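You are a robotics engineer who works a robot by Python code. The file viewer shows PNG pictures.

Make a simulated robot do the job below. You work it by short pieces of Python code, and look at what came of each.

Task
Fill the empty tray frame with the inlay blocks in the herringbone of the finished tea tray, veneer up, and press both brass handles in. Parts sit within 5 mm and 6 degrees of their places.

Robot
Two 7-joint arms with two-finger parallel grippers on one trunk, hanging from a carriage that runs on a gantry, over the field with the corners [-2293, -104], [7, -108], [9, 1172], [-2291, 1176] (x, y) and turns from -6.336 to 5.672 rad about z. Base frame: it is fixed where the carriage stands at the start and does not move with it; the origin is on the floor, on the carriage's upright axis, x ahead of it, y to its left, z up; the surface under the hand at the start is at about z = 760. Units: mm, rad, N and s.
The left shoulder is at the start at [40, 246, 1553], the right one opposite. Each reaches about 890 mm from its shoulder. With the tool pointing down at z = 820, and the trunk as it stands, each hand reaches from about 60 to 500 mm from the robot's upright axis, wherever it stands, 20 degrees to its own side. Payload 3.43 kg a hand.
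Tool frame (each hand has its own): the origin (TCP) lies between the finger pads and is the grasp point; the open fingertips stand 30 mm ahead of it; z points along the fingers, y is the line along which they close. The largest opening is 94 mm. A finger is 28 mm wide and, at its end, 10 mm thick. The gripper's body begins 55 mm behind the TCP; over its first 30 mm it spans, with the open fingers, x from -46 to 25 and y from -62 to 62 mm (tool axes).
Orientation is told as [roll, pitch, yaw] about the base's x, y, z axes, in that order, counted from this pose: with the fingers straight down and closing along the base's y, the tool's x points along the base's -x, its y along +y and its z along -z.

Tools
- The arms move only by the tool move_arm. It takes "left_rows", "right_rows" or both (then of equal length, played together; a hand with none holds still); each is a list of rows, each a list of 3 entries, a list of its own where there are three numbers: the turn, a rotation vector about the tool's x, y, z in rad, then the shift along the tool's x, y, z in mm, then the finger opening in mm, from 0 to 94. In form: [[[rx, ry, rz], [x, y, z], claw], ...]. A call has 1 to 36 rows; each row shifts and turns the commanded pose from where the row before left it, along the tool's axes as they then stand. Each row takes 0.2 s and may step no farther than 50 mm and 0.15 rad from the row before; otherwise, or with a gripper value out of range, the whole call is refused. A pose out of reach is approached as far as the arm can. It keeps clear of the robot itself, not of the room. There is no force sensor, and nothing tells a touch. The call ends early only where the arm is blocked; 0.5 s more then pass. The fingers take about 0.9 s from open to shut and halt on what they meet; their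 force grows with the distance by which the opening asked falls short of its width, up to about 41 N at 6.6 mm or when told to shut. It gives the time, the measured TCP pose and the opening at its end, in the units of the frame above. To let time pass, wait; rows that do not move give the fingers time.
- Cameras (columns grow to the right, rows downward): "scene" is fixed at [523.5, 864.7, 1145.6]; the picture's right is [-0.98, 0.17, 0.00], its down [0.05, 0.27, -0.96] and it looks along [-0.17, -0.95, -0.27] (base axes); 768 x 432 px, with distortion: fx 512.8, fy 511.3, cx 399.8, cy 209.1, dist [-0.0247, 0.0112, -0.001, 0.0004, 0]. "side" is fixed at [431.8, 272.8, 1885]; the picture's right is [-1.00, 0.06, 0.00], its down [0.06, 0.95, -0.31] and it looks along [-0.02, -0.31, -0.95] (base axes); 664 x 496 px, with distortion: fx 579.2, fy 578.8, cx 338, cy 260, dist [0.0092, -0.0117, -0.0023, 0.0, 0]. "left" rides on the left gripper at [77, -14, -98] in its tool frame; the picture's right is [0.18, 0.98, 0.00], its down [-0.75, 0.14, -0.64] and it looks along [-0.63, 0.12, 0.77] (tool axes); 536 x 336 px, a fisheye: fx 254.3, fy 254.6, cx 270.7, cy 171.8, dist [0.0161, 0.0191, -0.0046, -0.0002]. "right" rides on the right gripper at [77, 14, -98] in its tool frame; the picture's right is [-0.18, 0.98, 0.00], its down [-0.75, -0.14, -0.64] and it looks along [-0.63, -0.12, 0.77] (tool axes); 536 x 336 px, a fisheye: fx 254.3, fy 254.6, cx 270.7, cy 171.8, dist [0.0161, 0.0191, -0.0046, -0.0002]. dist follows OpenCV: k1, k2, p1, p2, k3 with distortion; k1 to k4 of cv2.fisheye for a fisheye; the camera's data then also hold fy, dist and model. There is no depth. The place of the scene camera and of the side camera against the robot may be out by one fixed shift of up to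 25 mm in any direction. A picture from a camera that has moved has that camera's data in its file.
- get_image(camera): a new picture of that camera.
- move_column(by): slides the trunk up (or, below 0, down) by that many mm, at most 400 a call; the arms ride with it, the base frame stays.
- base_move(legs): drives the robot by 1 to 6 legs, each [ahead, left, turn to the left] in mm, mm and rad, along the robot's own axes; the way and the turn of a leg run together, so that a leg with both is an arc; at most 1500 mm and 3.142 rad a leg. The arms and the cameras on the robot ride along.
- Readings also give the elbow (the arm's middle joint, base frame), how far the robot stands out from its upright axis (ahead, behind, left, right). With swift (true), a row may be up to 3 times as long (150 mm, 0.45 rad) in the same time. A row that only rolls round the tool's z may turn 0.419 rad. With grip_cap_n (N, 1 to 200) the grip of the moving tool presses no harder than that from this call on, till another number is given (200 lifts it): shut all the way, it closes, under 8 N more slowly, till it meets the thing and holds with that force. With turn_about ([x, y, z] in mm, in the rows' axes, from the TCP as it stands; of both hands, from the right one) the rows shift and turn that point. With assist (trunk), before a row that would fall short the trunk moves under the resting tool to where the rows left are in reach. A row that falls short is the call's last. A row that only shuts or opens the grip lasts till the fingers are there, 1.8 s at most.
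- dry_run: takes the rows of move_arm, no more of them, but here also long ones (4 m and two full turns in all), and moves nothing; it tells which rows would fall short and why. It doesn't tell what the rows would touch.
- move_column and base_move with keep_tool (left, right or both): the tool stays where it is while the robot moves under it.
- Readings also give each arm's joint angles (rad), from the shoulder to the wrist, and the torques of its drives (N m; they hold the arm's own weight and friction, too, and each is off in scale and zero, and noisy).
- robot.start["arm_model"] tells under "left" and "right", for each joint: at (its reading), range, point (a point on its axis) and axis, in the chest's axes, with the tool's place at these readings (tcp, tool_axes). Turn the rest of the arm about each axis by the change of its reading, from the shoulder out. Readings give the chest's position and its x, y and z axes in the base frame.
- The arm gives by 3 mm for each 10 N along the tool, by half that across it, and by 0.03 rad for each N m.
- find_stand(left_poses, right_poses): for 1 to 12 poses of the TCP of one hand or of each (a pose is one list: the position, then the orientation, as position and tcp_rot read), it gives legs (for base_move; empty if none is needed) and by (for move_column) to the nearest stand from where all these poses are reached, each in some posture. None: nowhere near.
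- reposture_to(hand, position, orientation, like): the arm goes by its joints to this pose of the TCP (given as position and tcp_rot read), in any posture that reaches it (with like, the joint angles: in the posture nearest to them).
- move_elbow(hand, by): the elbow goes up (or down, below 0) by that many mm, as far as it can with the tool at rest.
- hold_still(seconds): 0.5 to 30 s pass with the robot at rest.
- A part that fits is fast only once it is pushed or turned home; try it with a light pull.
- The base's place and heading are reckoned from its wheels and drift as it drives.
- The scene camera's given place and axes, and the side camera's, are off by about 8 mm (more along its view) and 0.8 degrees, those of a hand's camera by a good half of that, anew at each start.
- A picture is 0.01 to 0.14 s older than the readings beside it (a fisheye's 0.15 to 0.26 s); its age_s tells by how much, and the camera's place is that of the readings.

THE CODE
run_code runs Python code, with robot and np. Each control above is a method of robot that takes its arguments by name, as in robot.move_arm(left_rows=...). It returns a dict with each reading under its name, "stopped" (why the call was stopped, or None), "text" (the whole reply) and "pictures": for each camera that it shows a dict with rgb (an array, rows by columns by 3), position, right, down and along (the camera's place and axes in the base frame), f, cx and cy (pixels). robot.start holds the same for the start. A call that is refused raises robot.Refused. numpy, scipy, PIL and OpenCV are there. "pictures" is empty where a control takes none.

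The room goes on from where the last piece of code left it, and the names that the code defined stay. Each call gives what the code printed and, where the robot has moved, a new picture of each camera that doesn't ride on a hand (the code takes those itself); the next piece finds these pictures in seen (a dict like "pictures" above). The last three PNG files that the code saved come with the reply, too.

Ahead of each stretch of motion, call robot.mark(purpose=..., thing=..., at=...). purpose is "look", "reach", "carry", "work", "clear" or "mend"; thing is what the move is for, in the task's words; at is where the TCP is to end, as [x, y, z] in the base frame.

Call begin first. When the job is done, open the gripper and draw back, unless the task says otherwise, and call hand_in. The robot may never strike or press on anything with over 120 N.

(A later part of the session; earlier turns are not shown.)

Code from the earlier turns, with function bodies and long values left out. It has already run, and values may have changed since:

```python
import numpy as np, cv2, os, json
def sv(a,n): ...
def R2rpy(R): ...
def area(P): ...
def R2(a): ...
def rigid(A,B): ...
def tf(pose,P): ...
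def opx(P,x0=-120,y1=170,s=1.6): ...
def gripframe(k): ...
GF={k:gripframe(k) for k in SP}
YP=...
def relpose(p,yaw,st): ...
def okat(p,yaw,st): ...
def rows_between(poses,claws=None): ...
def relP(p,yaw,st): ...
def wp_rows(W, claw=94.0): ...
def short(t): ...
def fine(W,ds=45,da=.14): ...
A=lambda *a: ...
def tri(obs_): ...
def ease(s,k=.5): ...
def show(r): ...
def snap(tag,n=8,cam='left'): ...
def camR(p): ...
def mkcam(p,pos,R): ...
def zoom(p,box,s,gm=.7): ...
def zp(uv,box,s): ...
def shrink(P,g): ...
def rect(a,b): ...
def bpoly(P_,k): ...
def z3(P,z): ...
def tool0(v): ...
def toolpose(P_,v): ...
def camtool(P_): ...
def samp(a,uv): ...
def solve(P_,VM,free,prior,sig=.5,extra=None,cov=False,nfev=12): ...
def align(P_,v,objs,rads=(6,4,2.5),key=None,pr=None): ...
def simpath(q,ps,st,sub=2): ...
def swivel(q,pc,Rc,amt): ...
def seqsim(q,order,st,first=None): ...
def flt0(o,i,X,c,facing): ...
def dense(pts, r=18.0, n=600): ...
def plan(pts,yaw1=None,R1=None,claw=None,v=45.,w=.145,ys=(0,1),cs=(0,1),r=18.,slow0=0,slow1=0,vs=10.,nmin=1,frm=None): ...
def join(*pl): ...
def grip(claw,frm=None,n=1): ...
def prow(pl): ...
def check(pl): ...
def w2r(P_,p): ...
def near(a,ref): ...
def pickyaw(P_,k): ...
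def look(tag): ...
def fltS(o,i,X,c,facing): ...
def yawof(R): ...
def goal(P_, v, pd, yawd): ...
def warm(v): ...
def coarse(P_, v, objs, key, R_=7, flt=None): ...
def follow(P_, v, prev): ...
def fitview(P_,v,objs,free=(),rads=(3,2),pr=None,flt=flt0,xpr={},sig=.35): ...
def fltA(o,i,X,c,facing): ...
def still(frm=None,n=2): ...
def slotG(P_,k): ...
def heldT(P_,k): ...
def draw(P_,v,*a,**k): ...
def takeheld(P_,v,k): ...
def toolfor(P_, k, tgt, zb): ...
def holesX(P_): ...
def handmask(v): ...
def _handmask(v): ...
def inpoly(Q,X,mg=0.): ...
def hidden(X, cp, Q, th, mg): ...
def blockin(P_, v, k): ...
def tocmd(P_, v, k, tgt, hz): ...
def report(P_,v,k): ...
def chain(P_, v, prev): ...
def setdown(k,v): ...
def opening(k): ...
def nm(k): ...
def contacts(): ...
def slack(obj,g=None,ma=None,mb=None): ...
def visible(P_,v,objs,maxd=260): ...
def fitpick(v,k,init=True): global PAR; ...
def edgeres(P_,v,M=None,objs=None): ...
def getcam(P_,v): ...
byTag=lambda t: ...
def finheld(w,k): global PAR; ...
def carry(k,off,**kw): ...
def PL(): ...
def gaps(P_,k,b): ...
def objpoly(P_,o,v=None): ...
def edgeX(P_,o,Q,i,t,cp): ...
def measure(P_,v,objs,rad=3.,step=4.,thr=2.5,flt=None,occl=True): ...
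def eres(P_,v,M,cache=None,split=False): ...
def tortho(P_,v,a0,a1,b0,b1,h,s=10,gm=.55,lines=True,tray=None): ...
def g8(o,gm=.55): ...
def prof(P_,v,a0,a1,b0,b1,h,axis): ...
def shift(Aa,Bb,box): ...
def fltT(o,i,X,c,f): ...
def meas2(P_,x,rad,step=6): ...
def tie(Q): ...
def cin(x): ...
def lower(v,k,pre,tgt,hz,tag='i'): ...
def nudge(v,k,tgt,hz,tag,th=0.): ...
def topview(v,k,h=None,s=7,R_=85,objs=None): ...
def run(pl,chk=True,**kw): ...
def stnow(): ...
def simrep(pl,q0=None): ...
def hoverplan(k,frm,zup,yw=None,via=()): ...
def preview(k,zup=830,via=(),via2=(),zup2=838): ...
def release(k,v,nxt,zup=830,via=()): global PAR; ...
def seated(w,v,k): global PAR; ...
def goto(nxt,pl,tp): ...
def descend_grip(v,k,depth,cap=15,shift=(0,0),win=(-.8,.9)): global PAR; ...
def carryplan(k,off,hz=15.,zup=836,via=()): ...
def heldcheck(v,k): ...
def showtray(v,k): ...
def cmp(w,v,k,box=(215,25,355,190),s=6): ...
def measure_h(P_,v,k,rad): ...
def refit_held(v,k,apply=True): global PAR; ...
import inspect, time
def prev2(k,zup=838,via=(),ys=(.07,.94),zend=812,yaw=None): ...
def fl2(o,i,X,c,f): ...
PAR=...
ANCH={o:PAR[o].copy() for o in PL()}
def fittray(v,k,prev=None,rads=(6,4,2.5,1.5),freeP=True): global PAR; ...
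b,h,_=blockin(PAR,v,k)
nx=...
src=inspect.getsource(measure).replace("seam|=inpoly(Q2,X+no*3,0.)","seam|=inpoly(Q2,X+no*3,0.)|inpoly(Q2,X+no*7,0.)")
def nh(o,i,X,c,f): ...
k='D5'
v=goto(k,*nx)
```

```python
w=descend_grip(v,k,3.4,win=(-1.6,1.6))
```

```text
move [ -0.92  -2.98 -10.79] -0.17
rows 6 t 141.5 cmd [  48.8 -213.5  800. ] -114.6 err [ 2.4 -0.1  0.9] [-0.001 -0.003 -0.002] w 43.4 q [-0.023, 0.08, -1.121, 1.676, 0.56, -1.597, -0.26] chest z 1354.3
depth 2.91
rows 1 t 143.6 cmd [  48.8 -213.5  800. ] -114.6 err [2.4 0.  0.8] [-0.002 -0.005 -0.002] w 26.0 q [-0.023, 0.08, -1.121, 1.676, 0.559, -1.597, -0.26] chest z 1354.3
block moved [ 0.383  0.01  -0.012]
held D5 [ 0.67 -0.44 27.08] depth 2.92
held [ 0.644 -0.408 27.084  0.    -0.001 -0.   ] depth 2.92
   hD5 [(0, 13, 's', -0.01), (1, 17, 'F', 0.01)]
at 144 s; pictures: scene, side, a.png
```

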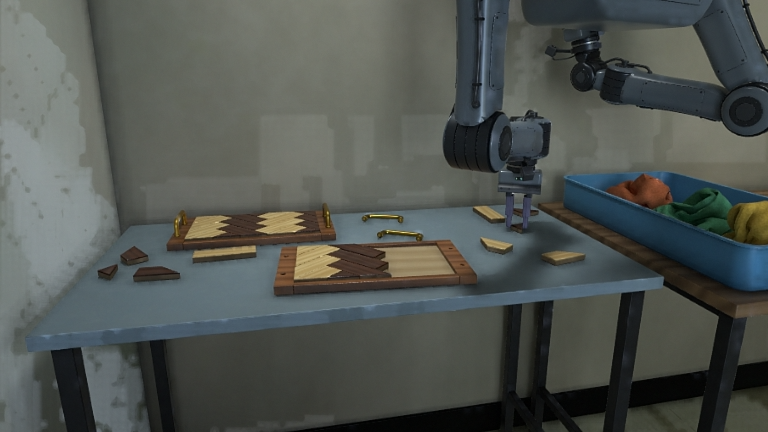

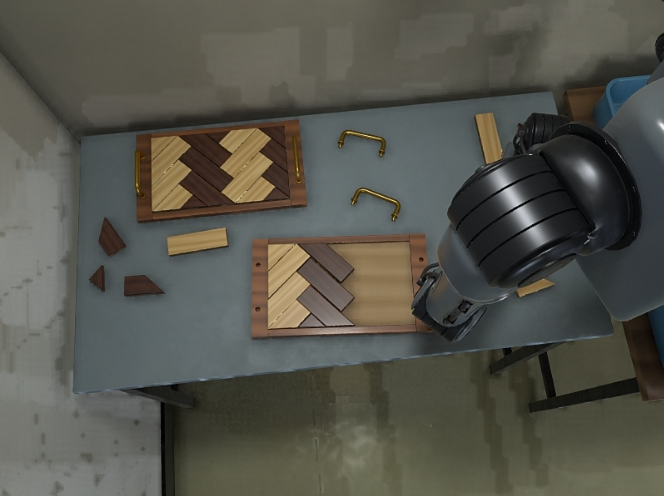

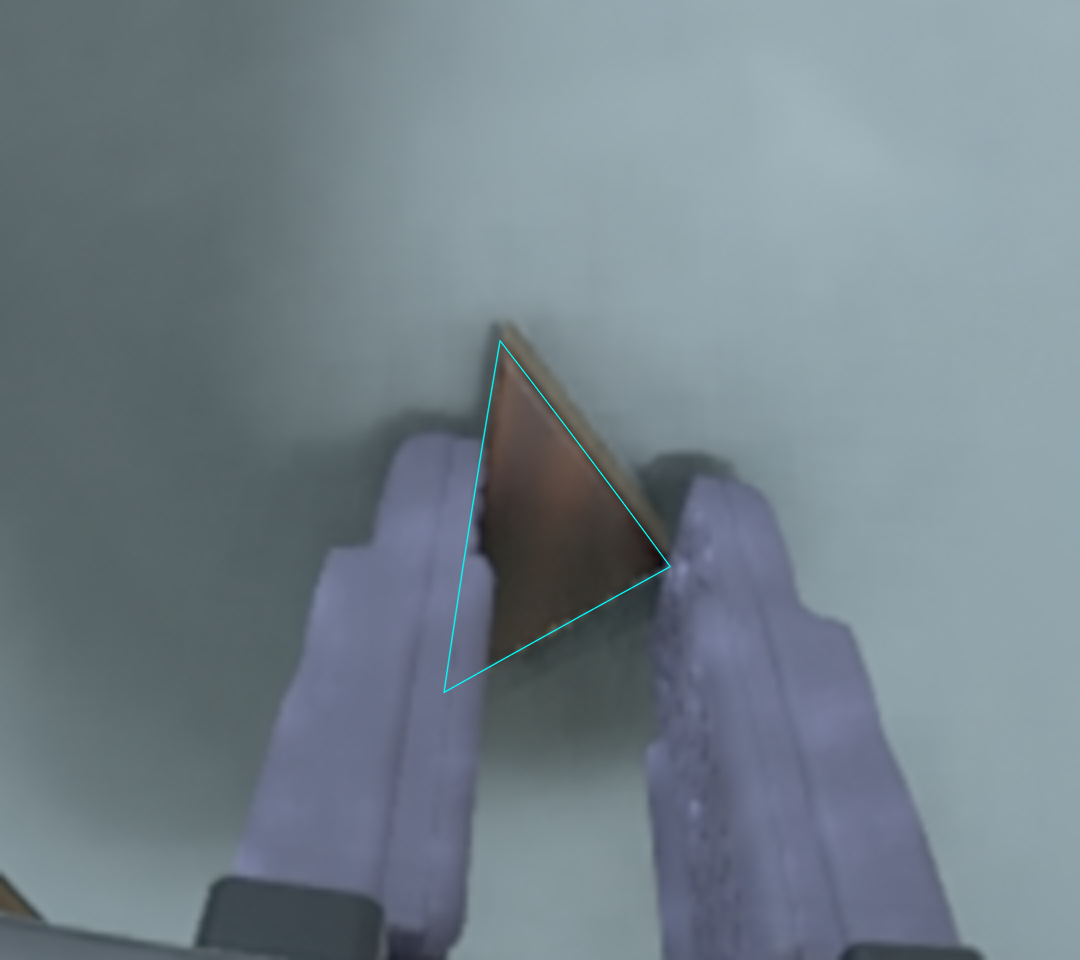

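```python
v=carry(k,A(-4.5,2.4),zup=832,via=[(300,-130)],hz=15.5)
if v is not None:
    fittray(v,k); heldcheck(v,k); showtray(v,k)
```

```text
rows 23 t 148.3 cmd [406.8 -98.2 826.2] -0.9 err [ 0.1 -1.3  0.8] [-0.001 -0.002 -0.   ] w 26.0 q [-0.375, 0.131, -0.084, 1.995, 1.18, -1.667, 0.113] chest z 1354.8
D5h sd [0.3993, 0.16, 0.2958, 0.002, 0.0013, 0.0016]
   in [(2, 2, 'F', 0.1)]
   inb [(2, 21, 's', 0.04)]
   out [(0, 24, 's', 0.02), (2, 58, 's', 0.0)]
   pL7 [(2, 5, 's', -0.06)]
   pL5 [(0, 4, 's', 0.12)]
   pD9 [(2, 12, 's', -0.09)]
   pD8 [(3, 15, 's', 0.04)]
   pD7 [(3, 10, 's', -0.06)]
   pD6 [(0, 1, 's', 0.38), (1, 13, 's', 0.01)]
   placed {'pL7': [0.7, -0.8, -0.03], 'pL5': [1.5, 0.45, 0.02], 'pD9': [2.76, 0.22, -0.14], 'pD8': [2.8, 0.41, 0.64], 'pD7': [1.7, 0.1, 0.14], 'pD6': [0.68, -0.52, 0.22]}
D5 off slot [-3.89  1.21] deg -0.22 h 15.49 tilt [-0.0007 -0.001 ] | tool-cmd [ 0.56 -1.25 -0.01]
   gaps {'-b': [1.96, 2.17], 'D6': [2.98, 2.67]}
   hD5 [(0, 4, 's', -0.09), (1, 17, 'F', -0.18)]
at 148 s; pictures: scene, side, a.png
```

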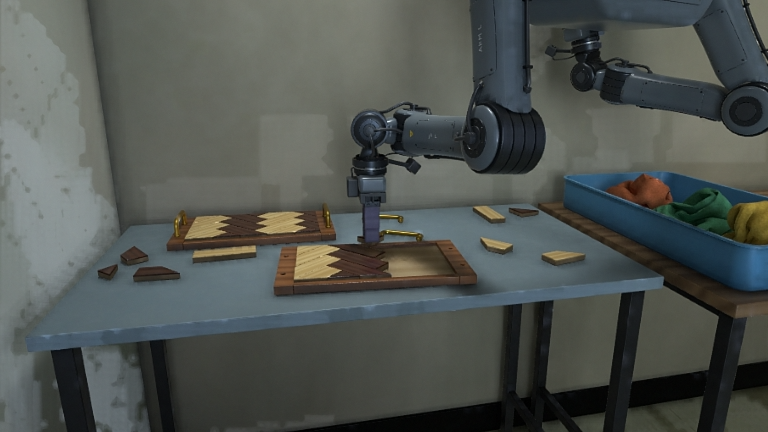

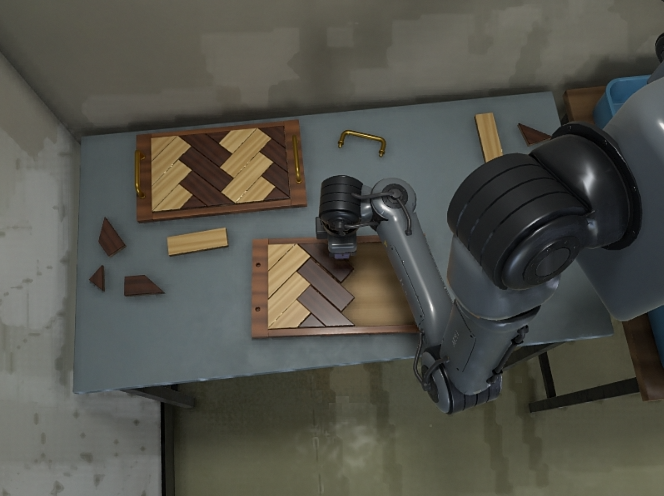

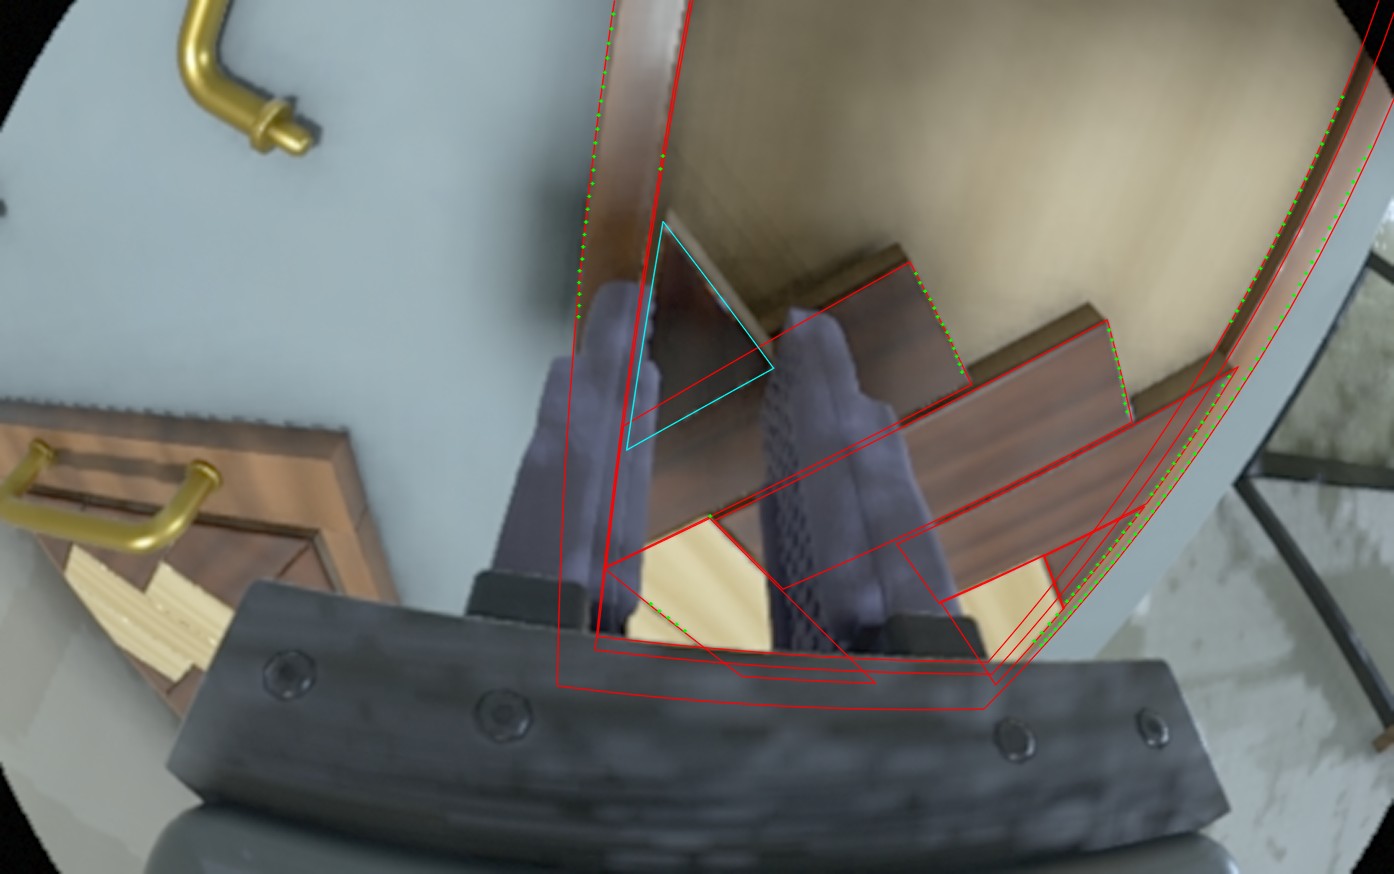

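```python
v=lower(v,k,A(-3.6,1.4),A(1.2,-.3),3.6); heldcheck(v,k); showtray(v,k)
preview('L4',via=[(290,-110)],via2=[(280,-120)])
YP0=dict(YP); YP['L4']=(-163,-135); preview('L4',via=[(290,-110)],via2=[(280,-120)]); YP['L4']=YP0['L4']
```

```text
move [  5.05  -1.64 -11.89] 0.22
rows 12 t 150.8 cmd [411.8 -99.8 814.3] -0.6 err [-1.1 -0.6  0.3] [-0.001 -0.002 -0.004] w 26.0 q [-0.353, 0.059, -0.023, 1.946, 1.166, -1.621, 0.042] chest z 1354.8
D5i sd [0.3957, 0.1316, 0.2447, 0.0016, 0.0012, 0.0017]
   inb [(2, 18, 's', -0.0)]
   out [(0, 22, 's', -0.01), (2, 52, 's', 0.07)]
   pL7 [(2, 3, 's', -0.04)]
   pL5 [(0, 2, 's', 0.12)]
   pD9 [(2, 13, 's', -0.13)]
   pD8 [(3, 16, 's', 0.02)]
   pD7 [(3, 10, 's', 0.01)]
   pD6 [(1, 13, 's', -0.01)]
   placed {'pL7': [0.7, -0.8, -0.05], 'pL5': [1.5, 0.37, 0.01], 'pD9': [2.76, 0.12, -0.14], 'pD8': [2.8, 0.34, 0.61], 'pD7': [1.7, 0.1, 0.17], 'pD6': [0.71, -0.81, 0.14]}
D5 off slot [ 1.17 -0.24] deg -0.19 h 3.44 tilt [-0.0002 -0.0001] | tool-cmd [ 0.55 -1.16 -0.17]
   gaps {'-b': [0.52, 0.7], 'D6': [0.18, -0.05]}
   hD5 [(0, 4, 's', -0.13), (1, 17, 'F', -0.13)]
L4 (17, 45) 17 12 | reach: ok | all: ok 
     J1 -0.42 J2 0.07 J3 -2.01..-0.03 J4 1.96..2.15 J5 1.17..1.29 J6 -1.68 J7 0.05..2.25 err 0 elbow r 274 end [ 0.14  0.38 -1.92  1.98  1.21 -1.58  2.16] 
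     J1 -0.42 J2 0.07 J3 -2.01..-0.03 J4 1.94..2.15 J5 1.17..1.45 J6 -1.71 J7 0.05..2.25 err 0 elbow r 274 end [-0.38  0.1  -0.14  1.96  1.45 -1.61  0.69]
L4 (-163, -135) 29 12 | reach: ok | all: ok 
     J1 -0.52 J2 0.07 J3 -1.62..-0.03 J4 1.96..2.20 J5 0.21..1.18 J6 -1.68 J7 -0.34..0.14 err 0 elbow r 275 end [ 0.01  0.52 -1.61  2.05  0.21 -1.54 -0.27] 
     J1 -0.57 J2 -0.09 J3 -1.62..0.13 J4 1.96..2.22 J5 0.21..1.18 J6 -1.68 J7 -1.70..0.14 err 0 elbow r 242 end [-0.52 -0.09  0.13  2.06  0.37 -1.53 -1.7 ]
at 151 s; pictures: scene, side, a.png
```

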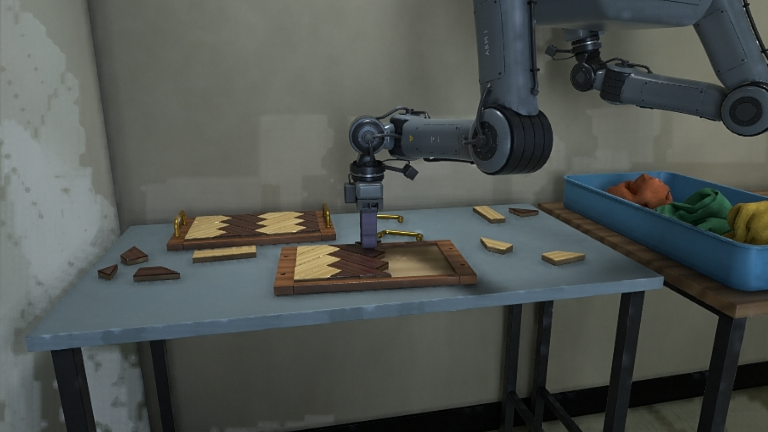

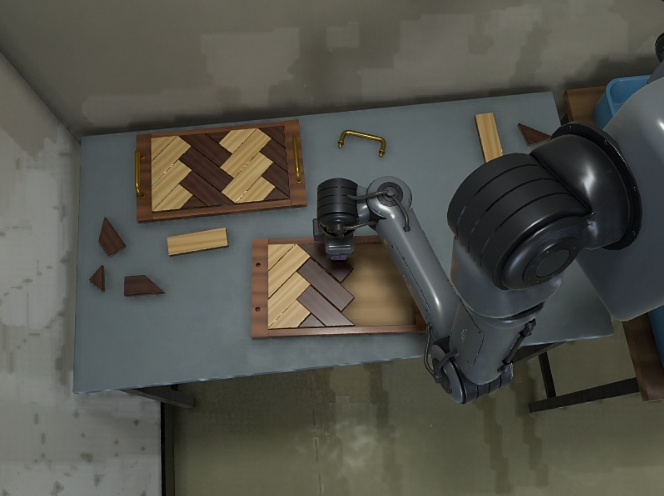

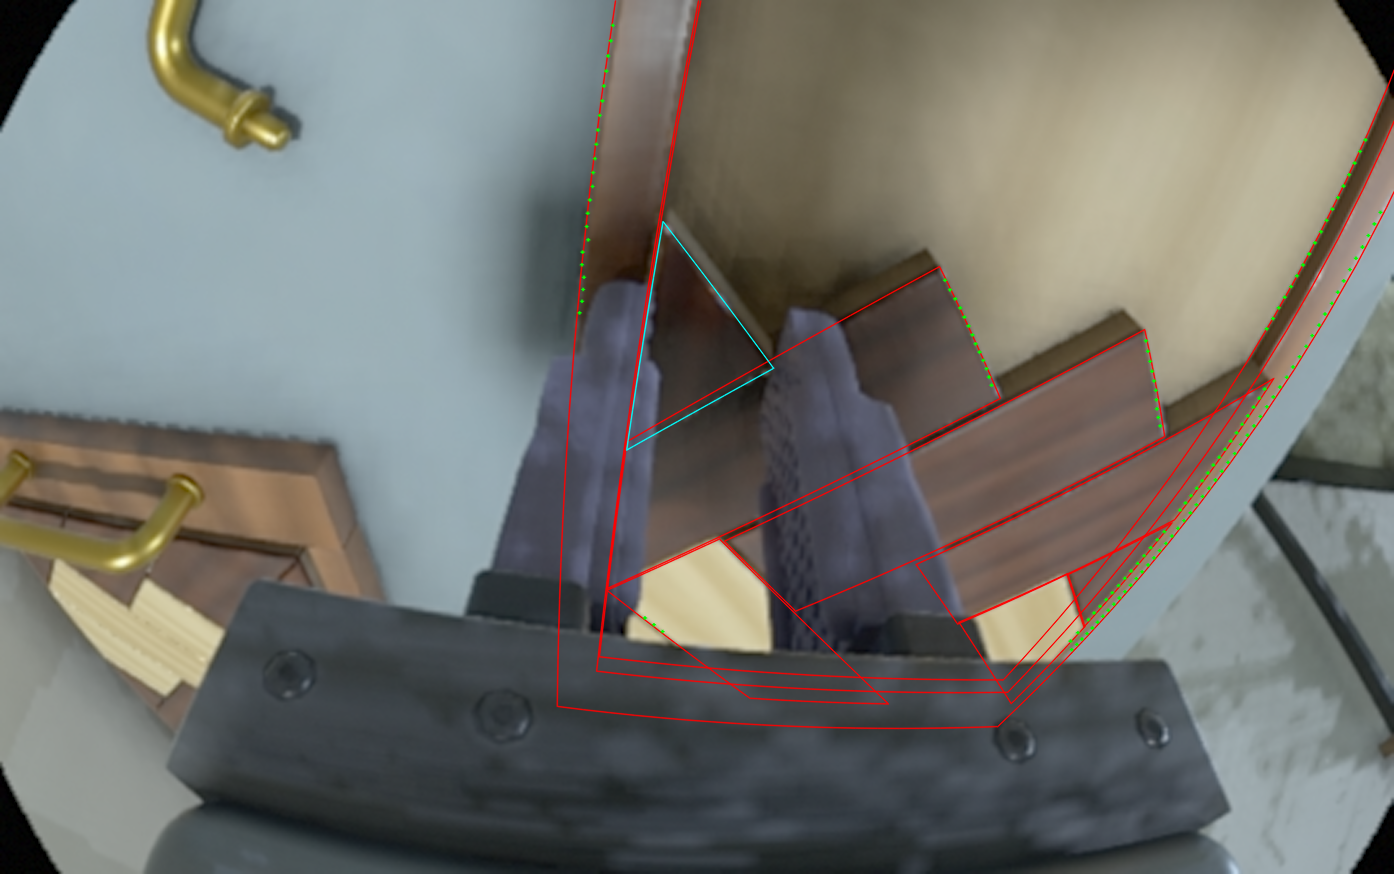

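```python
nx=release(k,v,'L4',via=[(290,-110)]); ANCH['p'+k]=PAR['p'+k].copy()
```

```text
rows 1 t 151.8 cmd [411.8 -99.8 814.3] -0.6 err [-1.2 -0.7  0.3] [-0.001 -0.002 -0.004] w 52.2 q [-0.353, 0.059, -0.023, 1.946, 1.166, -1.621, 0.04] chest z 1354.8
seated D5 [0.9  0.04] -0.5 moved [-0.273  0.277 -0.006]
   pD5 [(1, 12, 'F', -0.01)]
   gaps {'-b': [0.65, 1.13], 'D6': [0.34, -0.1]}
at 152 s; pictures: scene, side, a.png
```

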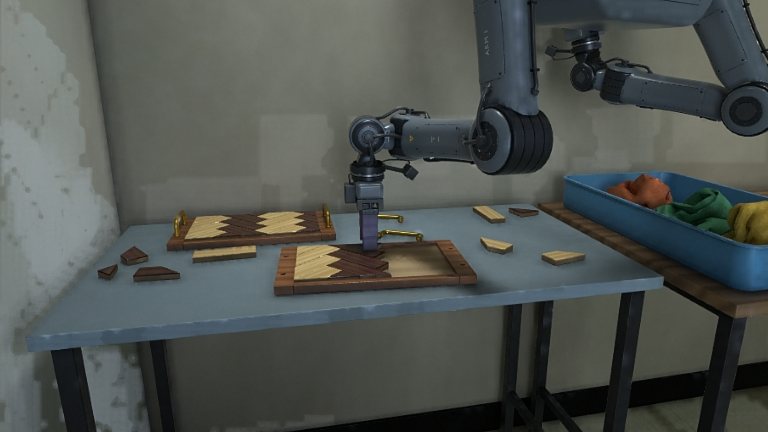

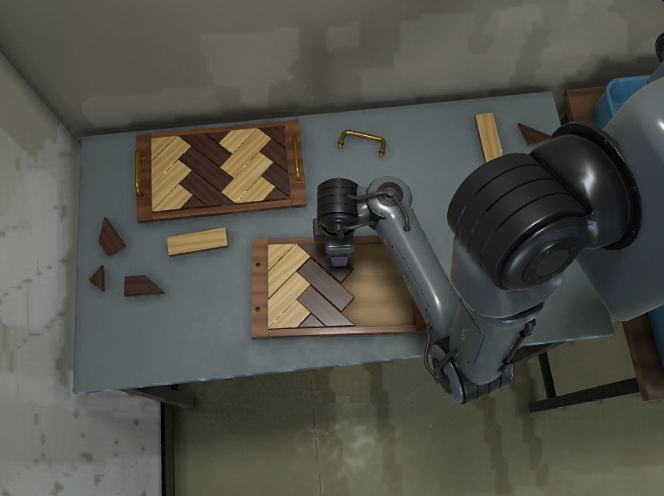

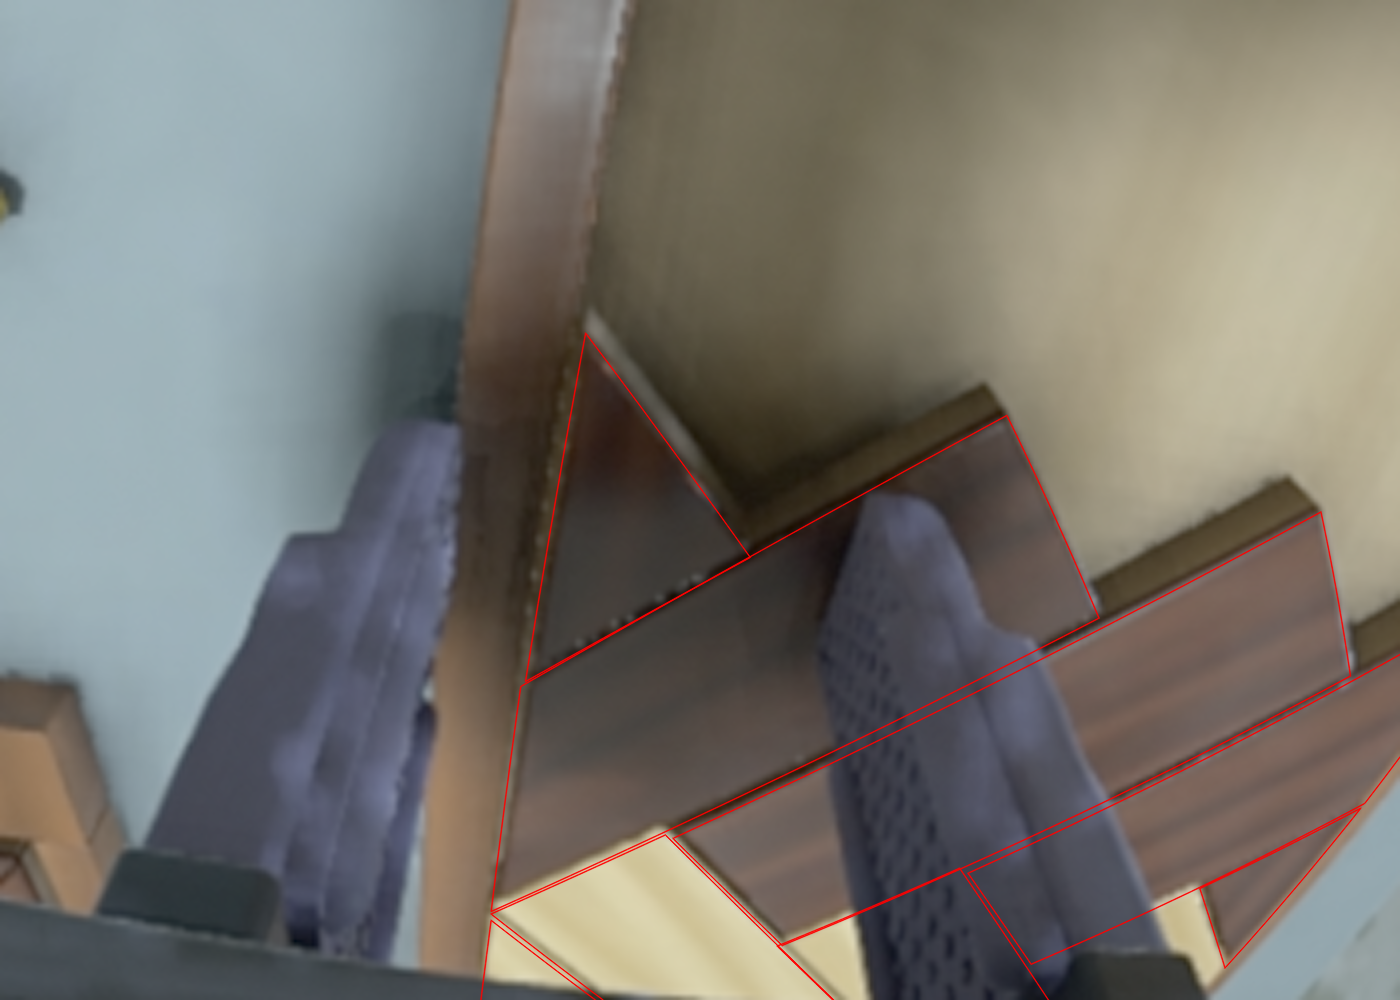

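```python
ANCH['pD5']=np.r_[slotG(PAR,'D5')+A(1.0,-.2),-.004]; PAR['pD5']=ANCH['pD5'].copy()
k='L4'; v=goto(k,*nx); print(PAR['b'+k],np.degrees(pickyaw(PAR,k)),np.degrees(PAR['b'+k][2]+GF[k][1]),GF[k])
```

```text
rows 16 t 155.1 cmd [ 50.6  -7.5 810.8] 16.7 err [-1.  -0.6 -1.4] [ 0.001  0.001 -0.001] w 52.2 q [0.115, 0.407, -1.874, 1.99, 1.093, -1.562, 2.227] chest z 1354.4
L4 seen {'bL4': (87, 0.14), 'bL1': (39, 0.06)} tool-cmd [ 0.39  0.64 -1.56] rpy [-0.0001  0.001 ] sd z 0.16
[51.04704614 -7.3815342  -0.49005655] 16.92182818137041 -163.07817181862958 (array([-30.40559159, -58.68986284]), np.float64(-2.356194490192345), np.float64(39.99999999999999))
at 155 s; pictures: scene, side, b.png
```

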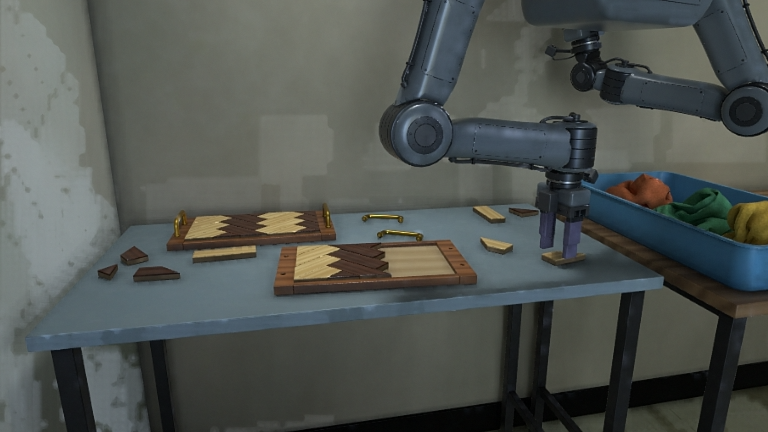

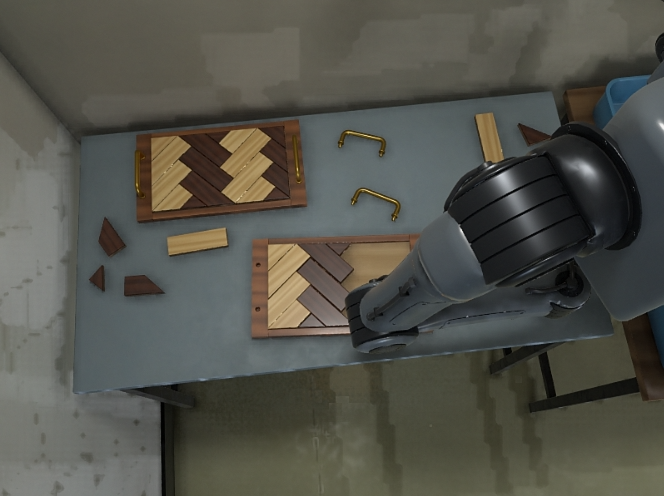

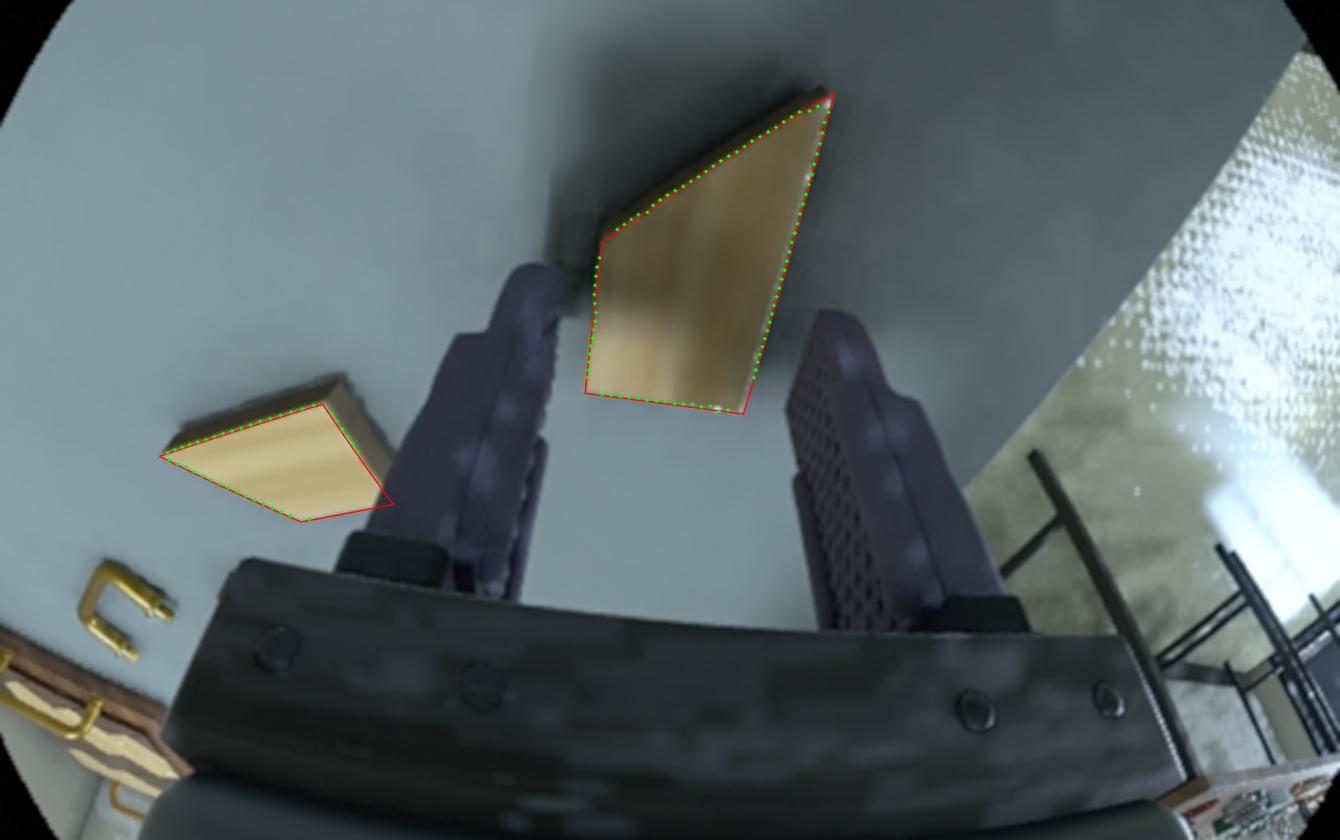

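```python
w=descend_grip(v,k,3.9,win=(-1.3,.5))
```

```text
move [-0.5  -0.54 -9.34] 0.37
rows 4 t 156.0 cmd [ 50.1  -8.1 801.5] 17.1 err [-0.3  0.9 -1. ] [0.002 0.002 0.   ] w 52.2 q [0.063, 0.41, -1.822, 1.965, 1.086, -1.527, 2.194] chest z 1354.4
depth 2.18
rows 3 t 156.7 cmd [ 50.1  -8.1 799.7] 17.1 err [-1.3  0.2  0.7] [0.002 0.002 0.   ] w 52.2 q [0.056, 0.41, -1.813, 1.962, 1.084, -1.522, 2.19] chest z 1354.4
depth 3.38
rows 1 t 158.8 cmd [ 50.1  -8.1 799.7] 17.1 err [-1.3  0.3  0.7] [-0.     0.001  0.   ] w 38.2 q [0.058, 0.41, -1.817, 1.962, 1.084, -1.524, 2.192] chest z 1354.4
block moved [-0.66   1.772  0.001]
held L4 [ 0.94  0.13 26.48] depth 3.52
held [ 0.95   0.119 26.414 -0.    -0.001  0.   ] depth 3.59
   hL4 [(0, 29, 'F', 0.02), (2, 8, 's', -0.0), (3, 18, 's', 0.01)]
at 159 s; pictures: scene, side, a.png
```

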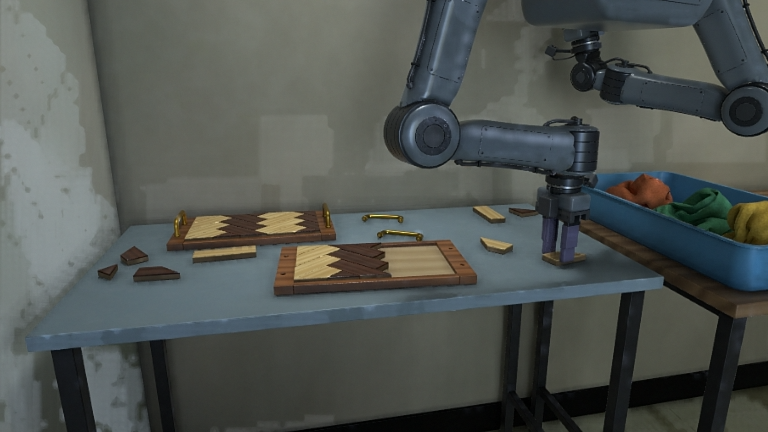

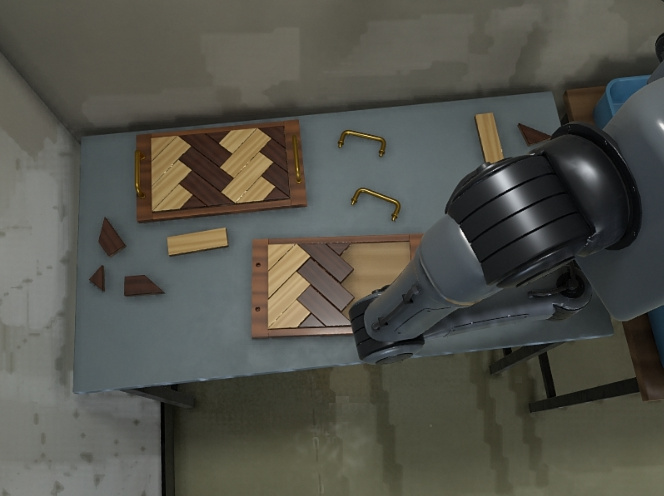

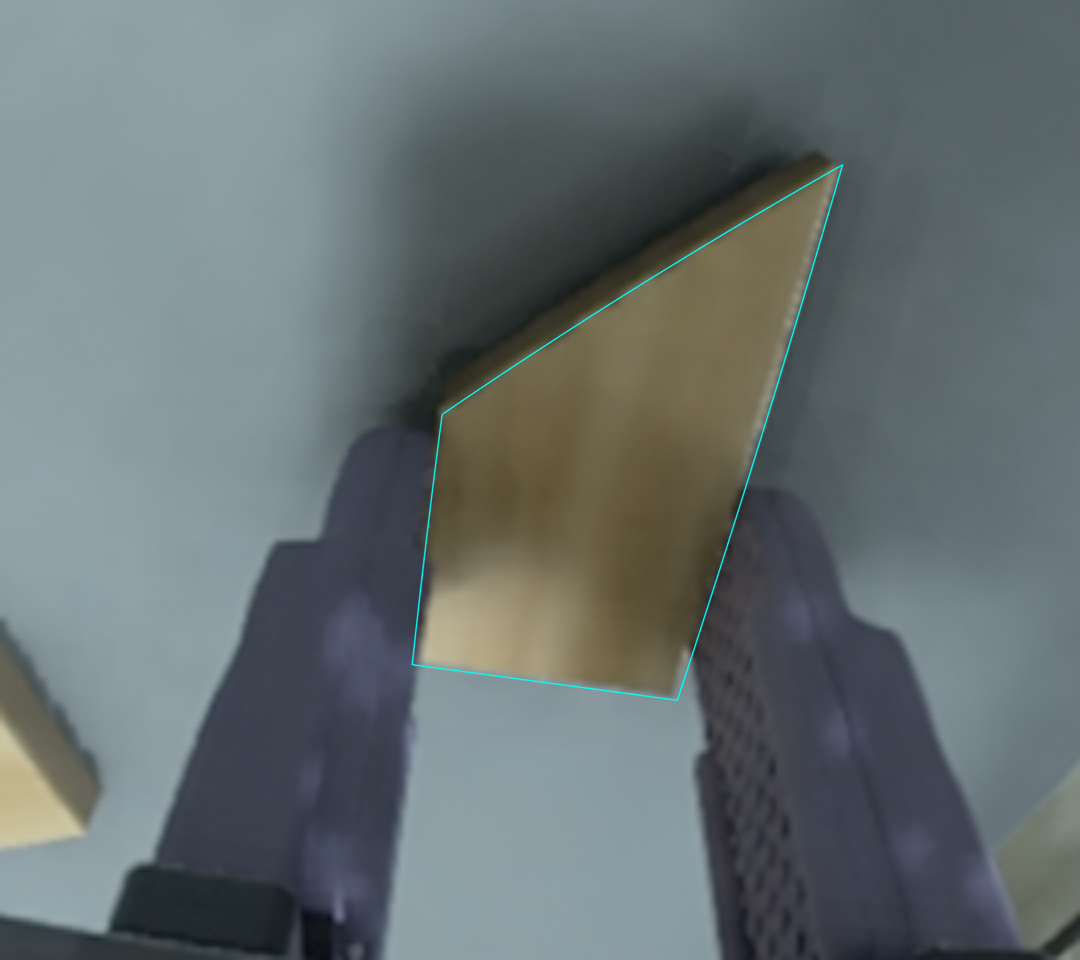

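```python
v=carry(k,A(-4.3,2.4),zup=832,via=[(280,-120)],hz=15.5)
if v is not None:
    fittray(v,k); heldcheck(v,k); showtray(v,k)
```

```text
rows 16 t 162.1 cmd [377.2 -85.4 825.5] 43.7 err [-0.6 -0.2  0.9] [-0.002 -0.002  0.001] w 38.2 q [-0.461, 0.106, -0.122, 2.063, 1.147, -1.614, 0.953] chest z 1354.3
L4h sd [0.1908, 0.1127, 0.1216, 0.0011, 0.0011, 0.0009]
   in [(2, 9, 's', 0.04)]
   inb [(2, 16, 's', 0.22), (3, 47, 's', -0.12)]
   out [(1, 5, 's', 0.08), (2, 22, 's', -0.46), (3, 49, 's', 0.09)]
   pL8 [(0, 9, 'F', 0.09), (1, 6, 's', -0.08)]
   pD6 [(1, 6, 's', 0.44)]
   placed {'pL8': [1.7, -1.25, -0.07], 'pD6': [0.28, -0.39, 0.27]}
L4 off slot [-5.52  2.91] deg -0.29 h 15.62 tilt [-0.0084 -0.0019] | tool-cmd [-1.48  0.49  0.12]
   gaps {'-b': [3.75, 4.03], 'D5': [7.48, 7.52], 'D6': [2.18, 2.57]}
   hL4 [(0, 29, 'F', 0.42), (2, 13, 's', 0.03), (3, 17, 's', -0.08)]
at 162 s; pictures: scene, side, a.png
```

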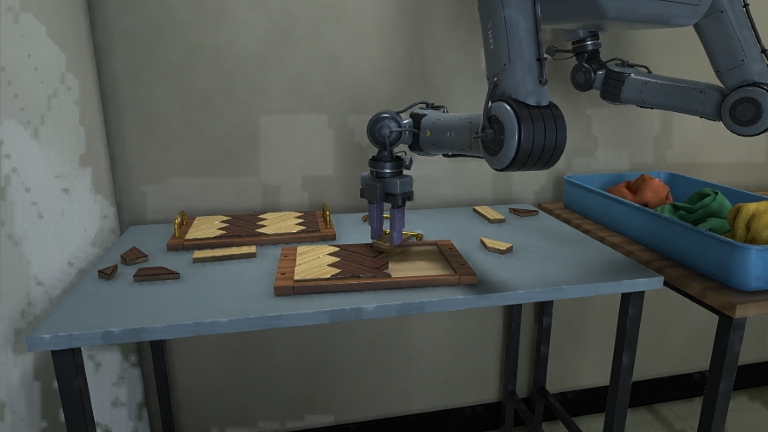

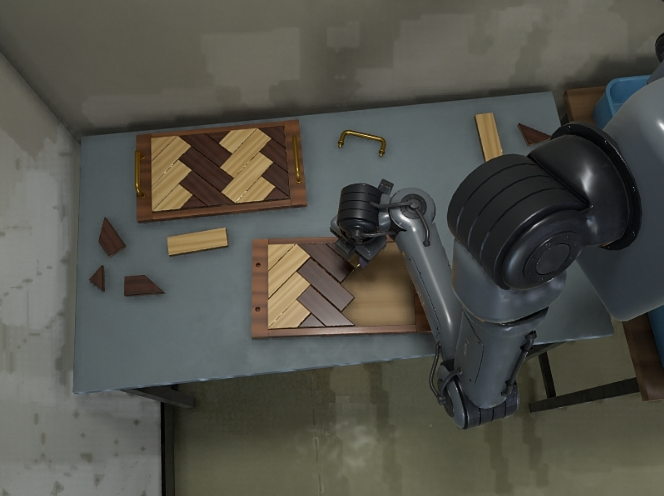

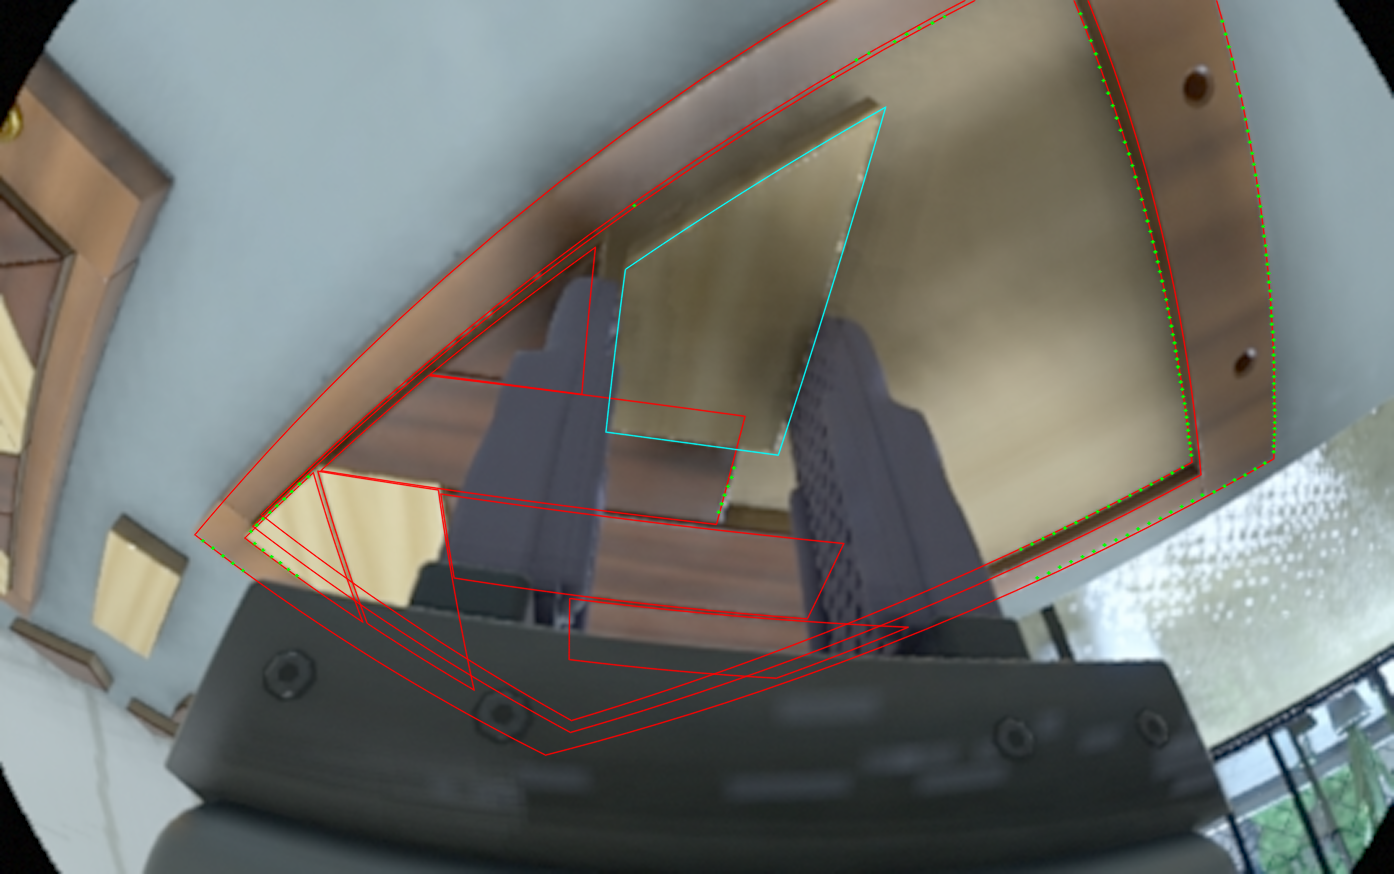

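```python
print(R2rpy(toolpose(PAR,v)[1]).round(4),v['rd']['left_tcp_rot'],PAR['v'+v['tag']].round(4))
sv(draw(PAR,v,v['objs'],v['M'],s=6,box=(100,0,380,160),gm=.6),'a.png')
sv(draw(PAR,v,v['objs'],v['M'],s=6,box=(60,110,340,260),gm=.7),'b.png')
```

```text
[-0.0049 -0.0073  0.7565] [-0.003, 0.0, 0.763] [-0.4054  0.8017 -0.5353  0.0039 -0.0064 -0.0055]
at 162 s; pictures: a.png, b.png
```

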